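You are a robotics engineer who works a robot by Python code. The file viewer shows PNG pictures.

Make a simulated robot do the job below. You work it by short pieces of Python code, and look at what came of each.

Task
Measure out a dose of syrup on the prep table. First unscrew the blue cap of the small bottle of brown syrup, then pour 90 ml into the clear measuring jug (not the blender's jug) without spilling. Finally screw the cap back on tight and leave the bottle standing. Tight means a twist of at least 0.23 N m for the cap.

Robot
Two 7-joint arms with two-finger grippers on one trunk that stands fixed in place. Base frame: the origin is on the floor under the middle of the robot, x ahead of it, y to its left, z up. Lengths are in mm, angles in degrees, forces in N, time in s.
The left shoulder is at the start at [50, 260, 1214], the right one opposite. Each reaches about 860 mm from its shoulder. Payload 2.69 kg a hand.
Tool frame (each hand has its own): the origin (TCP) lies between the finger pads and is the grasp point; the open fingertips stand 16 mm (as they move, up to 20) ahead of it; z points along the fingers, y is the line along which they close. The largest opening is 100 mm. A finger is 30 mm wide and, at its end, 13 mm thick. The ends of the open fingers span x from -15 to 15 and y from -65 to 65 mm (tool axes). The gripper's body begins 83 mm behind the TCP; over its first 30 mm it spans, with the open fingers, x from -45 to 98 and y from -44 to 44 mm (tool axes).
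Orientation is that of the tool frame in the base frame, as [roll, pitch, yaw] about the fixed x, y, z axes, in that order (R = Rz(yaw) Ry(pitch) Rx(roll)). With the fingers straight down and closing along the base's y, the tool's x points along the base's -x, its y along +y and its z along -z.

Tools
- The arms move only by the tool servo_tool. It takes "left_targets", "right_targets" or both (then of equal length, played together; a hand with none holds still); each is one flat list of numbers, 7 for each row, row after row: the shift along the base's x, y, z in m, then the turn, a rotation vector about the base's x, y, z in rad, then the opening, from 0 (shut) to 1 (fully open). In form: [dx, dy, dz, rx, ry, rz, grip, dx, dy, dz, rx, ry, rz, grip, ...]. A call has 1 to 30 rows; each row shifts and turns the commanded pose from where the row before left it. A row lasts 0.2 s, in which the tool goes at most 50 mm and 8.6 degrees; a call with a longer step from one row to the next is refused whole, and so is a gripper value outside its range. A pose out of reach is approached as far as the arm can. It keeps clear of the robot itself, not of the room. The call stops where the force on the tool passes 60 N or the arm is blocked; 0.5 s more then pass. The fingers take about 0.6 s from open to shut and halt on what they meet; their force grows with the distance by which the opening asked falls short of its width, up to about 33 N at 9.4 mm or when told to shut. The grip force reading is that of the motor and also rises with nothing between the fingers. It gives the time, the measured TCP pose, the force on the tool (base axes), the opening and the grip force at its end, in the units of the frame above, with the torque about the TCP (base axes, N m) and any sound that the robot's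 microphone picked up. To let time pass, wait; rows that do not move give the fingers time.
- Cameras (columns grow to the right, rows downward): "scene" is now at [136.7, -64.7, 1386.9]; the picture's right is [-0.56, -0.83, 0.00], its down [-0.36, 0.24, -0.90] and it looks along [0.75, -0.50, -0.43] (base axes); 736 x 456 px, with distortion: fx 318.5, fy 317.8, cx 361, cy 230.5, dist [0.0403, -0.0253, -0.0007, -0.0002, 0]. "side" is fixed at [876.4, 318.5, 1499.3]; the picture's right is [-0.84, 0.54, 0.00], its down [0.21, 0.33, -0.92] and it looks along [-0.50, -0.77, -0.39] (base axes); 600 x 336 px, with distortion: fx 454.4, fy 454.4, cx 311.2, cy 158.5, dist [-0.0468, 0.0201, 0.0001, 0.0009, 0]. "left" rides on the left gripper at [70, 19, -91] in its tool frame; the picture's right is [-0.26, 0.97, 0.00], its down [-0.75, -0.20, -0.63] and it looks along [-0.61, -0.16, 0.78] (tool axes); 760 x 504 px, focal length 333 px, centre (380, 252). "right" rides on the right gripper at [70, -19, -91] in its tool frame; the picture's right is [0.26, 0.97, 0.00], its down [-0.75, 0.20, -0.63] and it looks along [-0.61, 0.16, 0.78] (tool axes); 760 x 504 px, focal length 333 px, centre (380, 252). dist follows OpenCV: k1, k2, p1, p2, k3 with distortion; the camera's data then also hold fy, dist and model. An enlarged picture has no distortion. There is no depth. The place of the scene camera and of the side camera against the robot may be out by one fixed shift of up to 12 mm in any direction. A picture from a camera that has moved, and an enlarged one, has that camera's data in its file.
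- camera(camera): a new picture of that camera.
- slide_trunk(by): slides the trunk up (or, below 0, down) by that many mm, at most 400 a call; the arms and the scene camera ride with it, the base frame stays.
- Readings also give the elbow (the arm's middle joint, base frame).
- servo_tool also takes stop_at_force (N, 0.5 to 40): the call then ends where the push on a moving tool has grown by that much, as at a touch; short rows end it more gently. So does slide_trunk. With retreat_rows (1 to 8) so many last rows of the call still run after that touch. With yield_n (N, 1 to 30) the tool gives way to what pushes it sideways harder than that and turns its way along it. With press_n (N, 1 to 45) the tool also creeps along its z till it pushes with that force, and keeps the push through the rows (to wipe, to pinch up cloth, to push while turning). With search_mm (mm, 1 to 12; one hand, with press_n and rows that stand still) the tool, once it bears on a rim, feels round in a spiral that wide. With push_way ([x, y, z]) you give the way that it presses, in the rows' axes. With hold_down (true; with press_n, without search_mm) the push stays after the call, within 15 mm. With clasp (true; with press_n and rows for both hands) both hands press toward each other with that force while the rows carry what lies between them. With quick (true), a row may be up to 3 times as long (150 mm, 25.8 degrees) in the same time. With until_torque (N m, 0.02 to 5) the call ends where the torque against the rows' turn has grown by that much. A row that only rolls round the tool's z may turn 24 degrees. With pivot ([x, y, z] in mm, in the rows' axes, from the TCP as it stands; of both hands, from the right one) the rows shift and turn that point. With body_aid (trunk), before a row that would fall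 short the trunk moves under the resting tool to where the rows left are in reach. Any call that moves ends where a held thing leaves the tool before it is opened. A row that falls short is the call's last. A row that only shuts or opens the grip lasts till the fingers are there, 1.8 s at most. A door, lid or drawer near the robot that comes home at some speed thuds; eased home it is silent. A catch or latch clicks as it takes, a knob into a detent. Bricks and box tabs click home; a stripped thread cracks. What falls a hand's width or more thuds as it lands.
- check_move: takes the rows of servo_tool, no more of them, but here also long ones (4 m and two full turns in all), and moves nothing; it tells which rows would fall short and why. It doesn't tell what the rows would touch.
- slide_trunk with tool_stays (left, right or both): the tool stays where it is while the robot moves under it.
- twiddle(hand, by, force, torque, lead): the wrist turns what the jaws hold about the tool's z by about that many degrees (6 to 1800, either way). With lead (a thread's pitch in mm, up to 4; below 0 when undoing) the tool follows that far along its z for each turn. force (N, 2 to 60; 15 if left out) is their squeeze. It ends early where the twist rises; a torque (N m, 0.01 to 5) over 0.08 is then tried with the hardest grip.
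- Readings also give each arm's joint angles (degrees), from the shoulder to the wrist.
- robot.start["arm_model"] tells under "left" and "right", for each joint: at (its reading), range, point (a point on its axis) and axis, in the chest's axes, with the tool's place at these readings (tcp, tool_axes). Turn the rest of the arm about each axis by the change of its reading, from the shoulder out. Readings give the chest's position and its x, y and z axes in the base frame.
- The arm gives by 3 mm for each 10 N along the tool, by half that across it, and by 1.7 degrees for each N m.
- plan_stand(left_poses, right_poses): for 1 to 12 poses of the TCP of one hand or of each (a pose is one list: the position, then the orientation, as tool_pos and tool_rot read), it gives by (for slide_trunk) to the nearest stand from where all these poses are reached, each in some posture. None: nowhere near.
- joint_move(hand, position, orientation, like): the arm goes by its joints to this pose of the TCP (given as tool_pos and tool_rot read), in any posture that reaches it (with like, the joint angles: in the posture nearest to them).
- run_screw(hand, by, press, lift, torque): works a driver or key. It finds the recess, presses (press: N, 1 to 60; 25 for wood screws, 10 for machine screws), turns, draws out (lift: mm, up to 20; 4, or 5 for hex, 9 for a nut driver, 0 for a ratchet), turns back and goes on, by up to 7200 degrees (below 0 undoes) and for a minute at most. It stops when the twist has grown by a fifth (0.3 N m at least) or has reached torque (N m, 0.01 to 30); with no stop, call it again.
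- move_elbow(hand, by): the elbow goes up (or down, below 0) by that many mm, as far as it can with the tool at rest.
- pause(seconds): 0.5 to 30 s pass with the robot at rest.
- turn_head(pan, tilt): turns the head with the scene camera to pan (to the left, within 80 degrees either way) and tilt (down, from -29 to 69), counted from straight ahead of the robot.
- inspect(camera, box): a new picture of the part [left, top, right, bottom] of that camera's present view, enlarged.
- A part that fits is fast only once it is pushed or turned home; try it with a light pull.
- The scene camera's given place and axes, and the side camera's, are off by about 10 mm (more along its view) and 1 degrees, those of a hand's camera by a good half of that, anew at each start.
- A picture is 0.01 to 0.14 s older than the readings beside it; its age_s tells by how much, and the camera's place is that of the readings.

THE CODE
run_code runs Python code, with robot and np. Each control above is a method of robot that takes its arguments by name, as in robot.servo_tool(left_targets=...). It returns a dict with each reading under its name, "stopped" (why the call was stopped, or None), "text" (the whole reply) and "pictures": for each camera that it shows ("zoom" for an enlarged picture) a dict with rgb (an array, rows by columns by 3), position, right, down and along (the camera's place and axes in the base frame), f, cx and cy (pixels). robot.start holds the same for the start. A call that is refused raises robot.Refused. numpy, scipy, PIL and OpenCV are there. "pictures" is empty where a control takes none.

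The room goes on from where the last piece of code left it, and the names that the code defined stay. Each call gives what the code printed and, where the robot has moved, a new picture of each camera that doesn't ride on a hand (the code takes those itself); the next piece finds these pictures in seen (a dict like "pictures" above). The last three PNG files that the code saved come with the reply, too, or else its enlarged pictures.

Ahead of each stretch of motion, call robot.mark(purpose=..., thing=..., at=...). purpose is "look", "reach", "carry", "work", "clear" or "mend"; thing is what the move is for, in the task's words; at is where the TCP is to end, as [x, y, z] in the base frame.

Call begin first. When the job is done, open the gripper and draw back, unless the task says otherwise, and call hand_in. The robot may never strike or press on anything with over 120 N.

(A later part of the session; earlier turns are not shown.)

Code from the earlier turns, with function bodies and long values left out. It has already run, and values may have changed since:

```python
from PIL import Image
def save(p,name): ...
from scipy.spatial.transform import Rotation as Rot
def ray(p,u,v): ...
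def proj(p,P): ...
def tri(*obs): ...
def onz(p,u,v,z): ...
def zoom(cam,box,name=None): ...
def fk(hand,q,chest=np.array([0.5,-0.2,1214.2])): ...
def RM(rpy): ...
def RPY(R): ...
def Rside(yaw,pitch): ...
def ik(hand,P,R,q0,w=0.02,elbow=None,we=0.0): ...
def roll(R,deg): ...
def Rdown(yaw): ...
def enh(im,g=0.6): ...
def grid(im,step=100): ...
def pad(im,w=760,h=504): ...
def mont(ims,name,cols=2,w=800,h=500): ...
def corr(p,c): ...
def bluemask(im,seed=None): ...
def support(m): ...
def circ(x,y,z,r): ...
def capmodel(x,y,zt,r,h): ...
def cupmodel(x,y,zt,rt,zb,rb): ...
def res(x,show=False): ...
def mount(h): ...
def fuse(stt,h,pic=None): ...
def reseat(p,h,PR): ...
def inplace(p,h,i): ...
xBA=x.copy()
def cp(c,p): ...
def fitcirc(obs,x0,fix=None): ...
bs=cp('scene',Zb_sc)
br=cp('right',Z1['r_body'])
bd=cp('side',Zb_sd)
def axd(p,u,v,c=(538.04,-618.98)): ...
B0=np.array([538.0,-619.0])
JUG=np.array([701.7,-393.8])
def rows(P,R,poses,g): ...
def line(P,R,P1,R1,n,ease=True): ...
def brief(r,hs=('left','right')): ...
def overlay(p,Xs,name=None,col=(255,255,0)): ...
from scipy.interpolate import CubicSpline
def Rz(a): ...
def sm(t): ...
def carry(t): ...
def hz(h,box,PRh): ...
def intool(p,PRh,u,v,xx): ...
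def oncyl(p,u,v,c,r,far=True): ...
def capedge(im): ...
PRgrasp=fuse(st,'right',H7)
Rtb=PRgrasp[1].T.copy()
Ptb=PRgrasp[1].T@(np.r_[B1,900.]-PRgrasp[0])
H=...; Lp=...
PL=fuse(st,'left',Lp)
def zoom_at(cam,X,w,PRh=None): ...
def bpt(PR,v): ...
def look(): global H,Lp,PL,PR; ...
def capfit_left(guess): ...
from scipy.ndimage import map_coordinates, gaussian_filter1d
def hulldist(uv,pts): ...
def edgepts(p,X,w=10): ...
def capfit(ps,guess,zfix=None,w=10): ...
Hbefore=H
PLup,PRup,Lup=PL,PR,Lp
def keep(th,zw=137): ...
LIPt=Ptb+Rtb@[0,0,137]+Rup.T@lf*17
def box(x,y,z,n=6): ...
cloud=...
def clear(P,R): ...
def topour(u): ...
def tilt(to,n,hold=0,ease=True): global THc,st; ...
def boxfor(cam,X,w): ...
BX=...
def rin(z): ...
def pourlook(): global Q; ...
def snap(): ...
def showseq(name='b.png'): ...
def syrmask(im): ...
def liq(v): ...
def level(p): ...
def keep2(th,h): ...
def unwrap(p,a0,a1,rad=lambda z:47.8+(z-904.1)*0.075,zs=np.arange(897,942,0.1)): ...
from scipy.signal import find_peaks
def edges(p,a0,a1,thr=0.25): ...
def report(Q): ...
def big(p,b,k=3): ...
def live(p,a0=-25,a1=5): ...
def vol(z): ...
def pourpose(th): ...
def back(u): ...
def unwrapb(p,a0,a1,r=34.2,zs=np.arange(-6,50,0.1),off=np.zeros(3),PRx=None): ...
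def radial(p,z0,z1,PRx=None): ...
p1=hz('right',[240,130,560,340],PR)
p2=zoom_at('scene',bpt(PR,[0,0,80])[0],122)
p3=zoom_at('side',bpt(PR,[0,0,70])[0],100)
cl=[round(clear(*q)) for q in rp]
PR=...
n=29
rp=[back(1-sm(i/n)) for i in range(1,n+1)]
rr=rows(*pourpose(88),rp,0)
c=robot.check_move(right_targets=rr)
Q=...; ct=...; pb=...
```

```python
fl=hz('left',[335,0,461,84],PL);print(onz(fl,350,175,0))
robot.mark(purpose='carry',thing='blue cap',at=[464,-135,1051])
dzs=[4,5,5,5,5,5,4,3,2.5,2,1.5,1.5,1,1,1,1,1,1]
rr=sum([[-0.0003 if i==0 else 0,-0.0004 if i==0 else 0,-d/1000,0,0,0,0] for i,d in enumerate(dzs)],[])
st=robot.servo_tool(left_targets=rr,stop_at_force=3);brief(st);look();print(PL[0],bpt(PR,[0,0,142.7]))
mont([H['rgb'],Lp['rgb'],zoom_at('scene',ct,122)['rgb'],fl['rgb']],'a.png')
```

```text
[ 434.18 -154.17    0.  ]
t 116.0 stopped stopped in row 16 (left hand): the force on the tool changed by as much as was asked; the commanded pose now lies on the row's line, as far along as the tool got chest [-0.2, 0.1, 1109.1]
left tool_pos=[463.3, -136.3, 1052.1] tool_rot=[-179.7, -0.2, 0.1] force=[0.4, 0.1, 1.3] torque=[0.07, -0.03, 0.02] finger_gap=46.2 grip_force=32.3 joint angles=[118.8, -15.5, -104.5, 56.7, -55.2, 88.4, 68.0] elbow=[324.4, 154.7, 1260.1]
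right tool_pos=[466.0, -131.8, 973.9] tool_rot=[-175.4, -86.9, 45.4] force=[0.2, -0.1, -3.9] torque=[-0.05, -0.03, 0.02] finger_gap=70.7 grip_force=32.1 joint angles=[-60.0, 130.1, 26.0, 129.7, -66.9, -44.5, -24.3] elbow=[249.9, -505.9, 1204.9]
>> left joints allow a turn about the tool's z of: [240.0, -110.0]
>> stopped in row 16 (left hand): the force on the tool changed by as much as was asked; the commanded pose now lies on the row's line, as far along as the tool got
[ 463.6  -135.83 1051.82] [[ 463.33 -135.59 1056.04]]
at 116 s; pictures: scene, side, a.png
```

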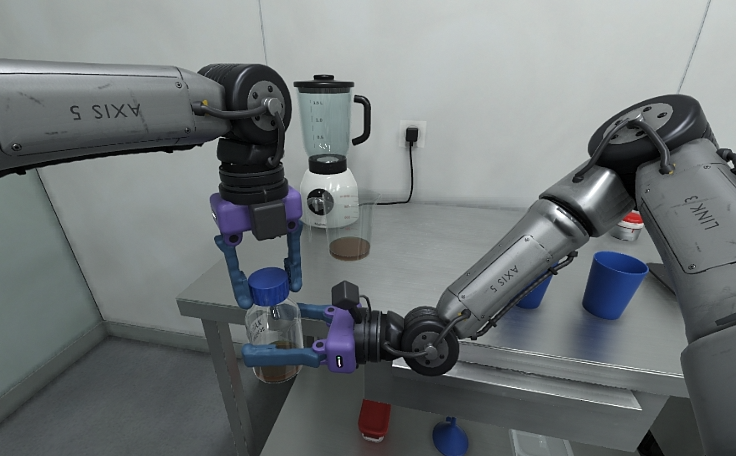

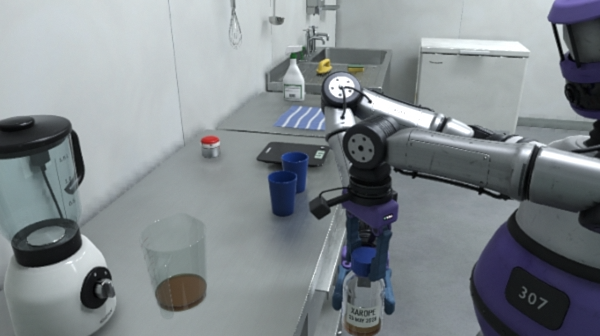

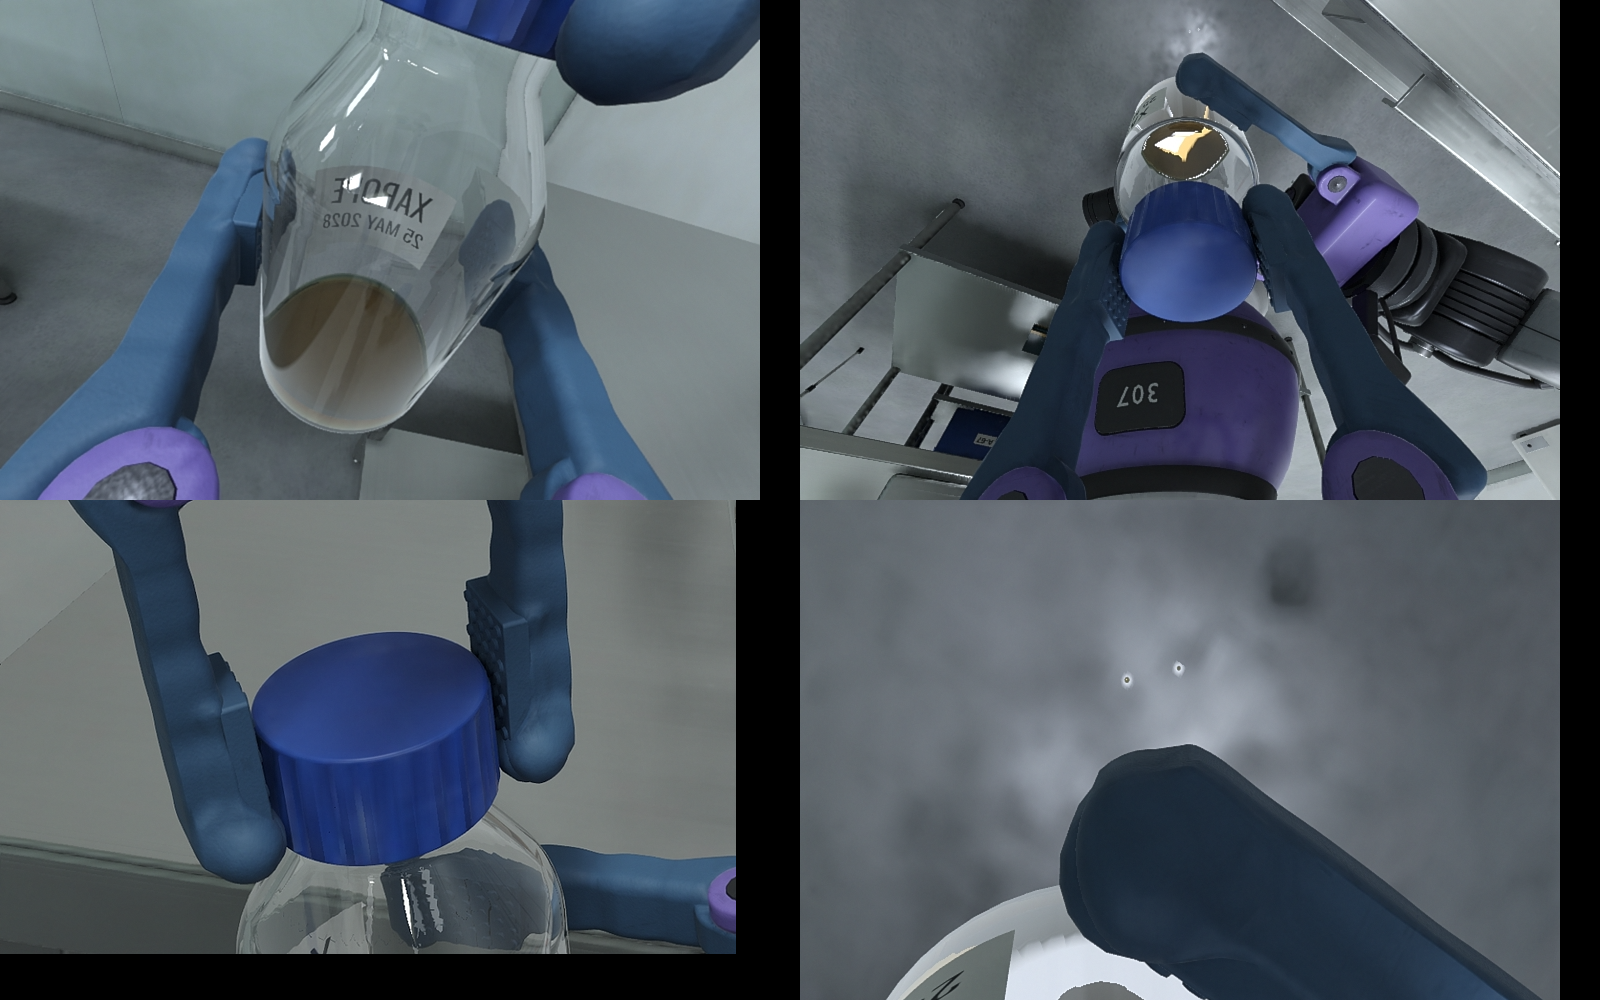

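```python
angs=[5,10,15,20,20,20,20,20,20,20,18,14,8]
rr=sum([[0,0,-float(a/360*0.0035)-(0.0005 if i<2 else 0),0,0,-float(np.radians(a)),0] for i,a in enumerate(angs)],[])
c=robot.check_move(left_targets=rr);print(c['text'])
robot.mark(purpose='work',thing='blue cap',at=[464,-135,1048])
if c['text'].startswith('every row'):
    try:
        st=robot.servo_tool(left_targets=rr,until_torque=0.3)
    except robot.Refused as e:
        print(e)
        angs=[4,6]+[8.5]*23+[4.5]
        rr=sum([[0,0,-float(a/360*0.0035)-(0.0005 if i<2 else 0),0,0,-float(np.radians(a)),0] for i,a in enumerate(angs)],[])
        st=robot.servo_tool(left_targets=rr,until_torque=0.3)
    brief(st);look();print(PL[0],bpt(PR,[0,0,142.7]),capedge(H['rgb']))
    mont([H['rgb'],Lp['rgb'],zoom_at('scene',ct,122)['rgb']],'a.png')
```

```text
every row is in reach
t 119.2 stopped None chest [-0.7, 0.7, 1108.3]
left tool_pos=[464.2, -135.7, 1049.8] tool_rot=[-179.9, -0.2, 150.2] force=[-2.3, 0.7, 0.4] torque=[0.2, -0.04, 0.03] finger_gap=46.2 grip_force=32.6 joint angles=[107.5, -14.3, -87.0, 56.4, -74.8, 98.3, -137.5] elbow=[350.5, 157.5, 1204.2]
right tool_pos=[466.5, -131.9, 973.9] tool_rot=[-173.2, -86.5, 43.2] force=[1.5, 0.1, -2.7] torque=[-0.13, 0.24, -0.01] finger_gap=70.7 grip_force=32.4 joint angles=[-59.5, 130.1, 25.9, 129.9, -66.3, -44.0, -24.3] elbow=[244.7, -506.5, 1205.4]
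>> left joints allow a turn about the tool's z of: [30.0, -320.0]
[ 463.8  -135.24 1049.94] [[ 464.23 -134.64 1055.98]] [20.3, 50.7, 66.2, 72.9]
at 119 s; pictures: scene, side, a.png
```

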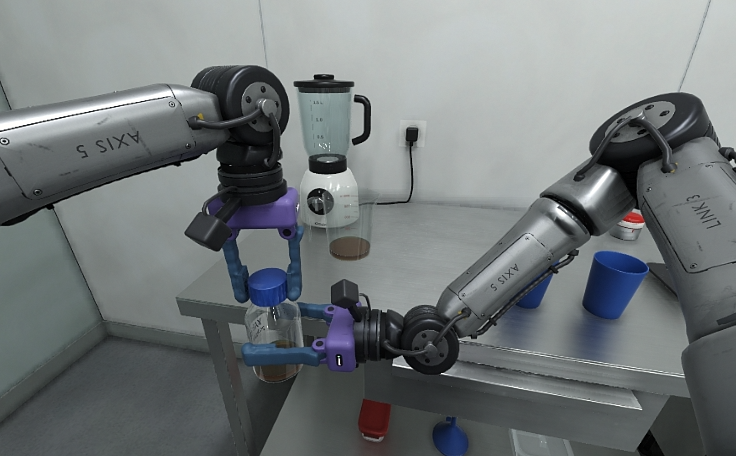

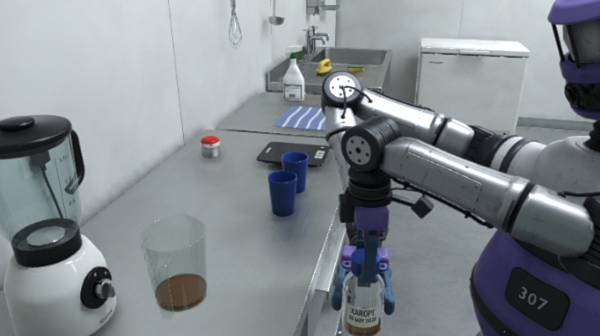

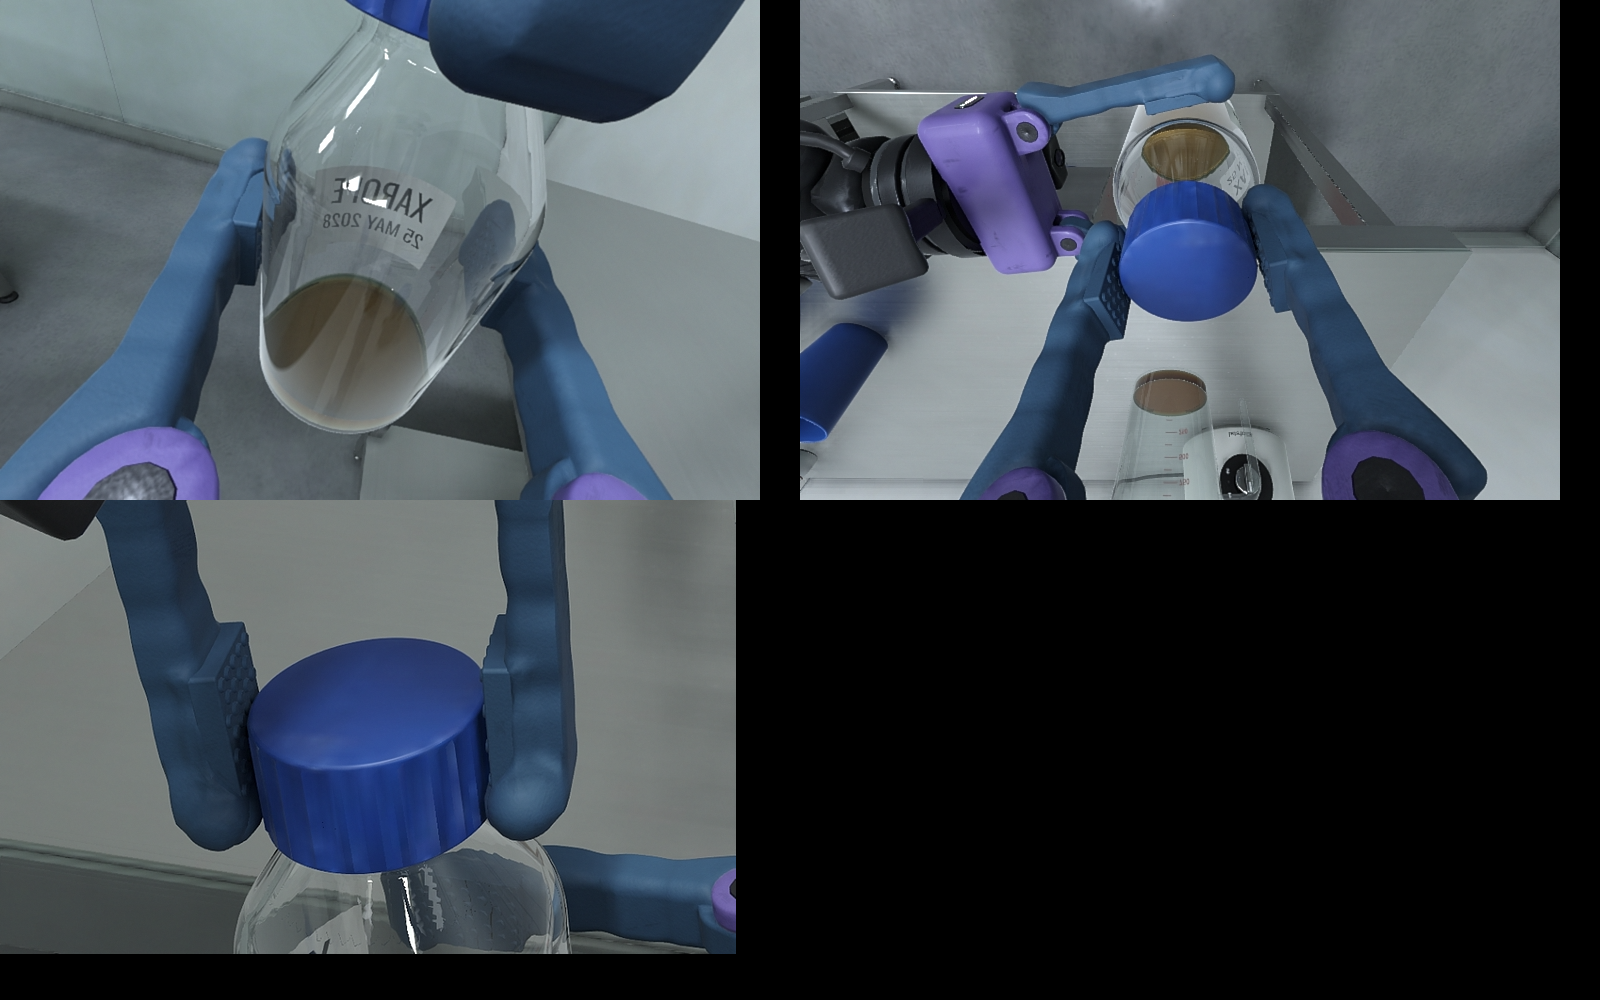

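```python
st=robot.twiddle(hand='left',by=540,force=20,lead=3,torque=0.38);brief(st)
look();print(PL[0],bpt(PR,[0,0,142.7]),capedge(H['rgb']))
mont([H['rgb'],Hbefore['rgb'],Lp['rgb'],zoom_at('scene',ct,122)['rgb']],'a.png')
```

```text
t 138.7 stopped the twist at the wrist rose to the torque asked for chest [-0.7, 0.4, 1108.2]
left tool_pos=[465.1, -135.5, 1047.1] tool_rot=[178.9, 0.5, -65.2] force=[0.1, -0.6, 0.6] torque=[-0.01, -0.03, -0.01] finger_gap=67.6 grip_force=0.1 joint angles=[109.9, -14.4, -91.6, 55.8, -69.2, 95.6, 5.7] elbow=[344.1, 159.9, 1215.8]
right tool_pos=[466.0, -131.9, 974.1] tool_rot=[-174.2, -87.0, 44.2] force=[-0.3, 0.8, -3.1] torque=[0.03, -0.02, 0.02] finger_gap=70.7 grip_force=31.9 joint angles=[-59.8, 130.1, 26.1, 129.8, -66.8, -44.5, -24.3] elbow=[249.8, -505.9, 1203.0]
>> fingers rolled: 213.0
>> strokes: 4
>> stopped: the twist at the wrist rose to the torque asked for
[ 464.48 -135.54 1047.35] [[ 463.11 -135.37 1056.63]] [70.9, 86.7, 50.7, 91.3]
at 139 s; pictures: scene, side, a.png
```

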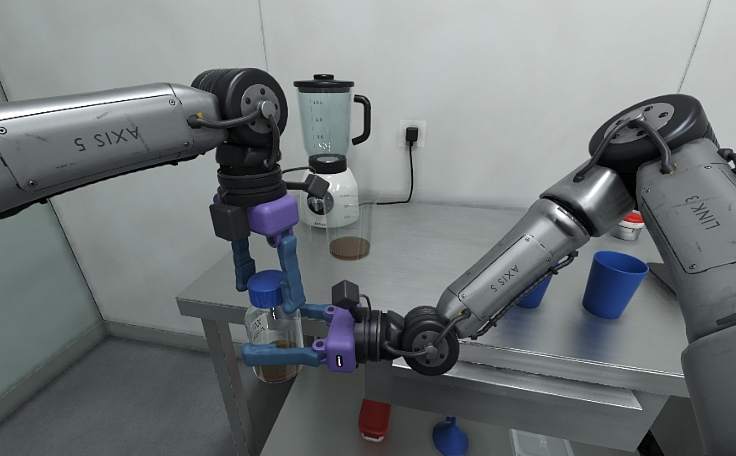

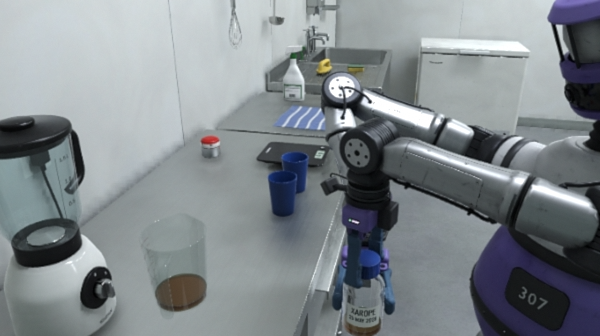

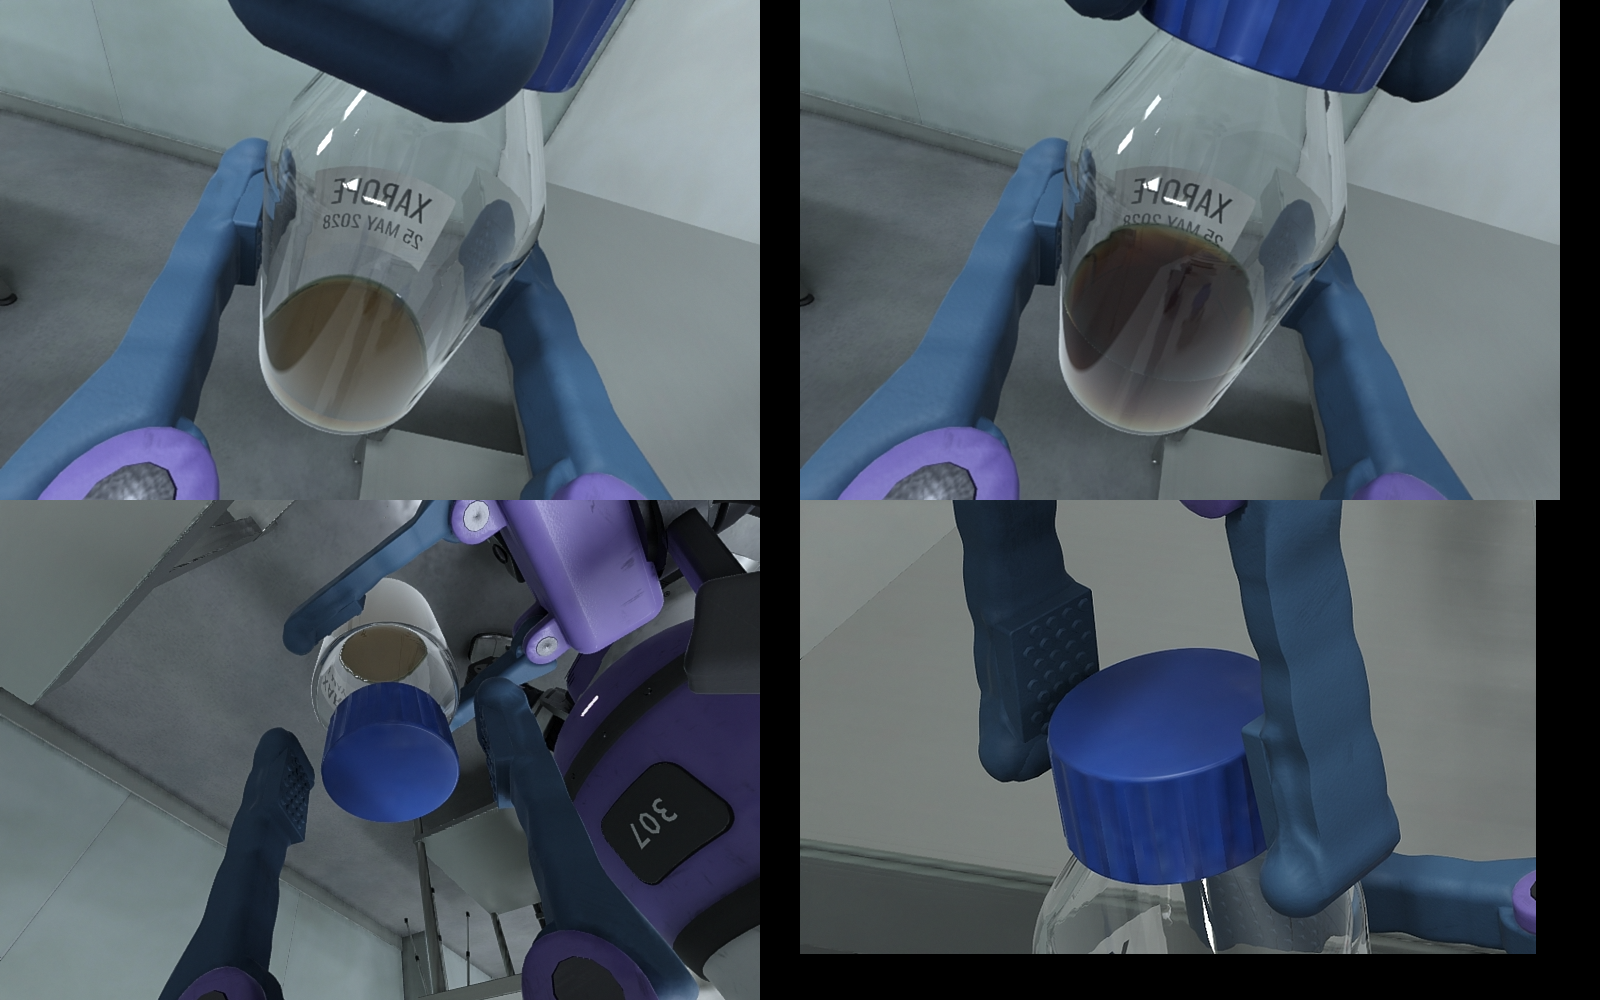

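```python
YE=21.0
Rend=Rz(YE)@PRgrasp[1];Pend=np.r_[B0,900.]-Rend@Ptb;print(Pend)
robot.mark(purpose='clear',thing='blue cap',at=[464,-135,1117])
st=robot.servo_tool(left_targets=rows(*PL,line(*PL,PL[0]+[0,0,70],PL[1],5),0.7));brief(st,['left'])
cs2=CubicSpline([0,0.45,1],[PR[0],[535,-340,982],Pend+[0,0,7]],bc_type='natural')
rv=Rot.from_matrix(Rend@PR[1].T).as_rotvec()
n=27;rp=[(cs2(sm(i/n)),Rot.from_rotvec(rv*sm(i/n)).as_matrix()@PR[1]) for i in range(1,n+1)]
def cupclear(P,R):
    X=P+cloud@R.T;return float(np.linalg.norm(X[:,:2]-xBA[35:37],axis=1).min()-37)
print(min(clear(*q) for q in rp),min(cupclear(*q) for q in rp),[round(q[0][2]) for q in rp])
rr=rows(*PR,rp,0);c=robot.check_move(right_targets=rr+[0,0,-0.01,0,0,0,0]);print(c['text'])
if st['stopped'] is None and c['text'].startswith('every row') and min(cupclear(*q) for q in rp)>20 and min(clear(*q) for q in rp)>20:
    robot.mark(purpose='carry',thing='small bottle of brown syrup',at=[float(v) for v in Pend.round()])
    st=robot.servo_tool(right_targets=rr);brief(st,['right'])
    if st['stopped'] is None:
        st=robot.servo_tool(right_targets=sum([[0,0,-d/1000,0,0,0,0] for d in (2,2,1.5,1,1,1,1,1)],[]),stop_at_force=3);brief(st,['right'])
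look();print(PR[0],bpt(PR,[0,0,0]),PR[1]@Rtb[:,2],capedge(H['rgb']))
mont([H['rgb'],zoom_at('side',np.r_[B0,960.],140)['rgb']],'a.png')
```

```text
[ 540.45 -622.96  960.38]
t 140.1 stopped None chest [-0.7, 0.4, 1108.2]
left tool_pos=[464.7, -136.6, 1118.0] tool_rot=[178.9, 0.5, -65.2] force=[-0.7, 0.3, -0.3] torque=[0.0, 0.01, 0.02] finger_gap=70.8 grip_force=0.1 joint angles=[116.0, -17.5, -87.8, 46.0, -66.7, 103.1, 1.5] elbow=[328.9, 143.7, 1246.3]
>> left joints allow a turn about the tool's z of: [170.0, -180.0]
58.683304548282116 29.188423813634373 [974, 975, 975, 976, 977, 978, 979, 980, 980, 981, 982, 982, 982, 981, 981, 979, 978, 977, 975, 974, 972, 971, 970, 969, 968, 968, 967]
every row is in reach
t 145.8 stopped None chest [-0.7, 0.2, 1107.8]
right tool_pos=[540.9, -622.1, 968.1] tool_rot=[-173.4, -86.8, -61.7] force=[-1.1, 0.2, -3.9] torque=[-0.03, -0.01, 0.0] finger_gap=70.7 grip_force=31.9 joint angles=[-55.8, 118.3, 20.0, 101.9, 7.2, -81.5, -49.1] elbow=[195.9, -546.5, 1182.4]
>> right joints allow a turn about the tool's z of: [230.0, -150.0]
t 147.8 stopped stopped in row 7 (right hand): the force on the tool changed by as much as was asked; the commanded pose now lies on the row's line, as far along as the tool got chest [-0.9, 0.5, 1107.8]
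right tool_pos=[541.0, -623.0, 960.4] tool_rot=[-173.9, -86.9, -61.1] force=[-0.2, 0.0, -0.6] torque=[-0.03, 0.01, 0.01] finger_gap=70.7 grip_force=32.1 joint angles=[-57.3, 118.8, 20.1, 101.3, 7.0, -81.6, -47.9] elbow=[197.8, -546.0, 1178.2]
>> right joints allow a turn about the tool's z of: [220.0, -150.0]
>> stopped in row 7 (right hand): the force on the tool changed by as much as was asked; the commanded pose now lies on the row's line, as far along as the tool got
[ 540.65 -622.45  959.67] [[ 538.21 -618.27  899.3 ]] [-0. -0.  1.] [38.3, 67.1, 87.5, 92.0]
at 148 s; pictures: scene, side, a.png
```

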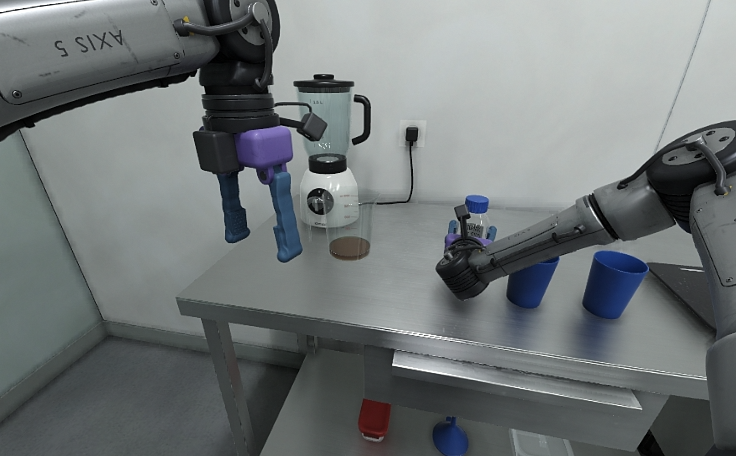

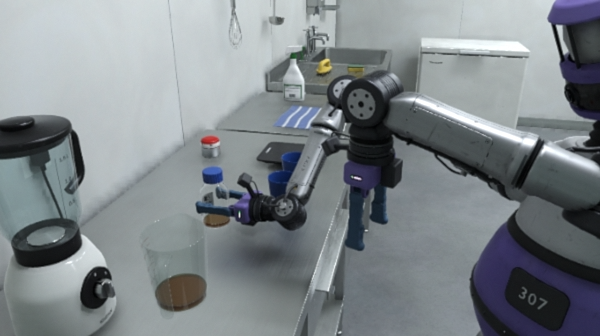

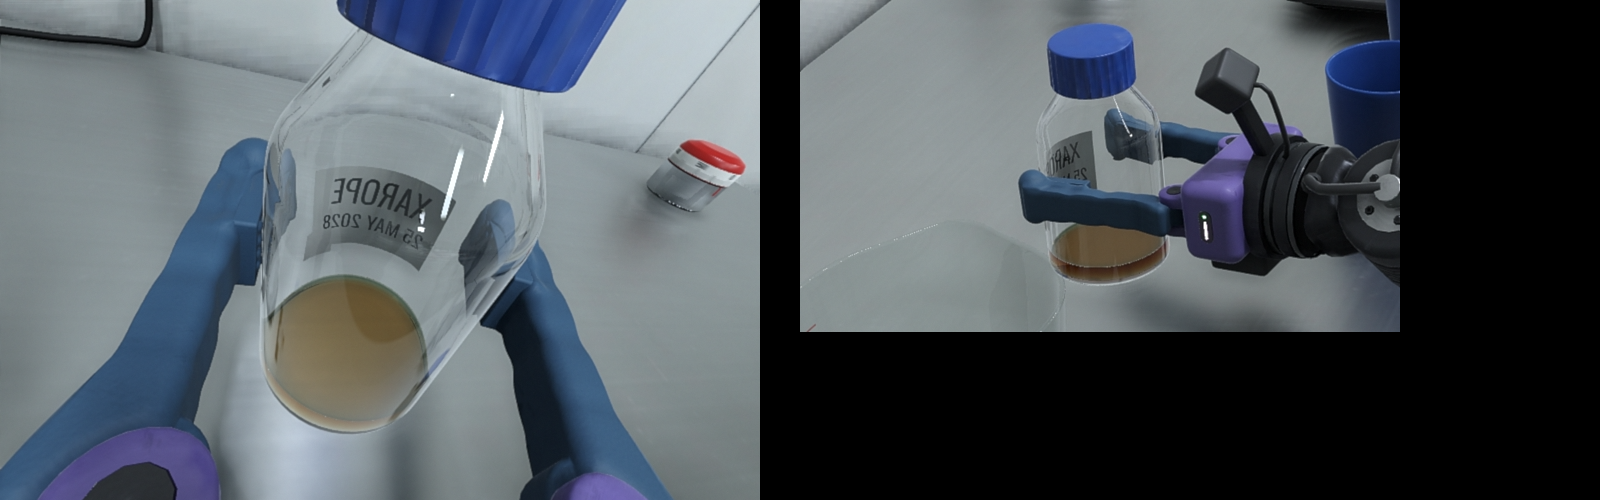

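```python
Pc=PR[0]-PR[1][:,2]*100+[0,0,115]
rr=[0,0,0,0,0,0,1.0]+rows(*PR,line(*PR,Pc,PR[1],9),1.0)
c=robot.check_move(right_targets=rr);print(c['text'])
if c['text'].startswith('every row'):
    robot.mark(purpose='clear',thing='small bottle of brown syrup',at=[float(v) for v in Pc.round()])
    st=robot.servo_tool(right_targets=rr);brief(st)
look()
f1=cp('side',zoom('side',[175,160,255,232]));f2=zoom_at('right',np.r_[B0,990.],340,PR);f3=zoom('side',[110,150,340,330])
print(capfit([f1,f2],np.r_[B0,1042.7]))
print(edges(cp('side',zoom(*BX[1])),-120,-90))
mont([f1['rgb'],f2['rgb'],f3['rgb'],H['rgb']],'a.png')
```

```text
every row is in reach
t 150.7 stopped None chest [-0.9, 0.5, 1107.8]
left tool_pos=[464.4, -136.6, 1118.1] tool_rot=[178.9, 0.2, -65.2] force=[-0.2, -0.3, -0.6] torque=[0.01, 0.0, -0.02] finger_gap=70.8 grip_force=0.0 joint angles=[116.0, -17.5, -87.8, 45.9, -66.7, 103.1, 1.5] elbow=[328.9, 143.7, 1246.3]
right tool_pos=[483.7, -540.1, 1081.4] tool_rot=[-174.3, -86.7, -60.7] force=[0.4, -0.5, -0.2] torque=[0.02, 0.02, -0.02] finger_gap=100.1 grip_force=0.0 joint angles=[-30.9, 113.9, 17.8, 124.9, 15.1, -96.1, -65.4] elbow=[139.4, -559.9, 1220.1]
>> right joints allow a turn about the tool's z of: [250.0, -130.0]
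(array([ 538.5 , -619.42, 1042.09]), np.float64(0.29228658675394925))
[(909.5, -0.9), (910.3, 0.6), (914.1, 1.7), (915.9, -0.6), (917.1, 4.1)]
at 151 s; pictures: scene, side, a.png
```

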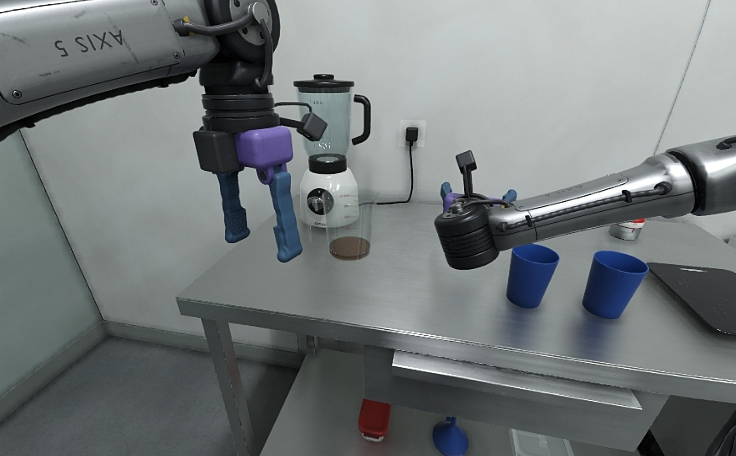

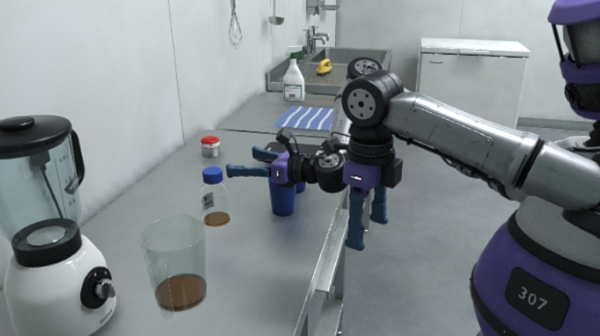

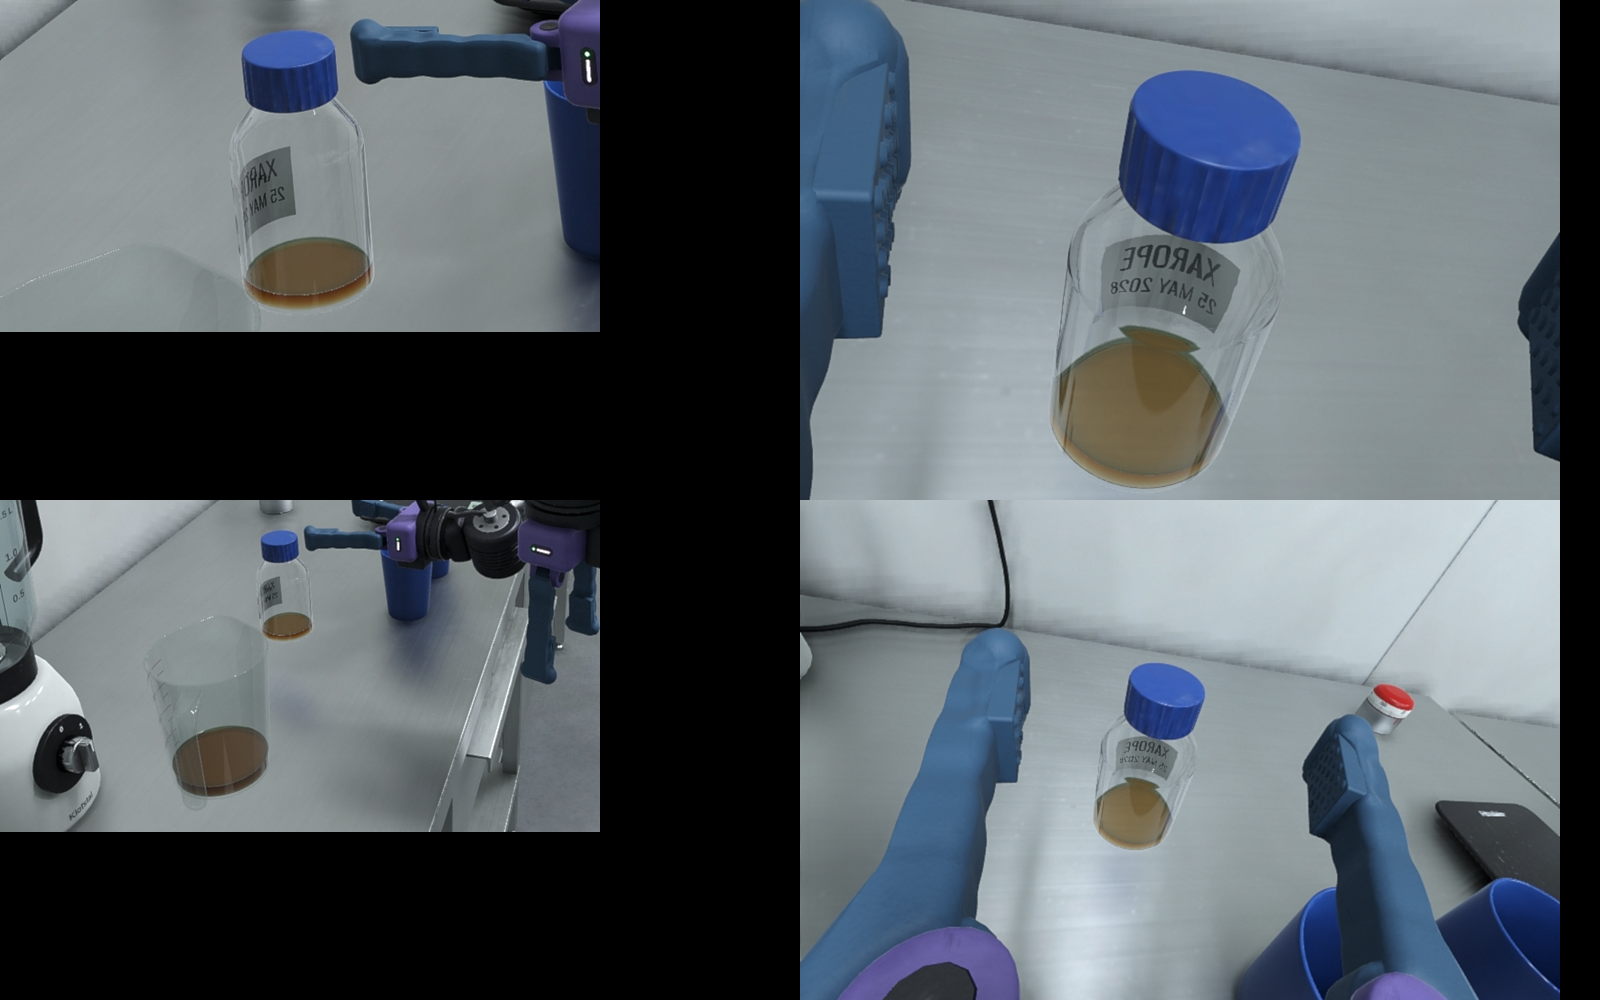

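Request:
hand_in()

```text
Handed in.
```

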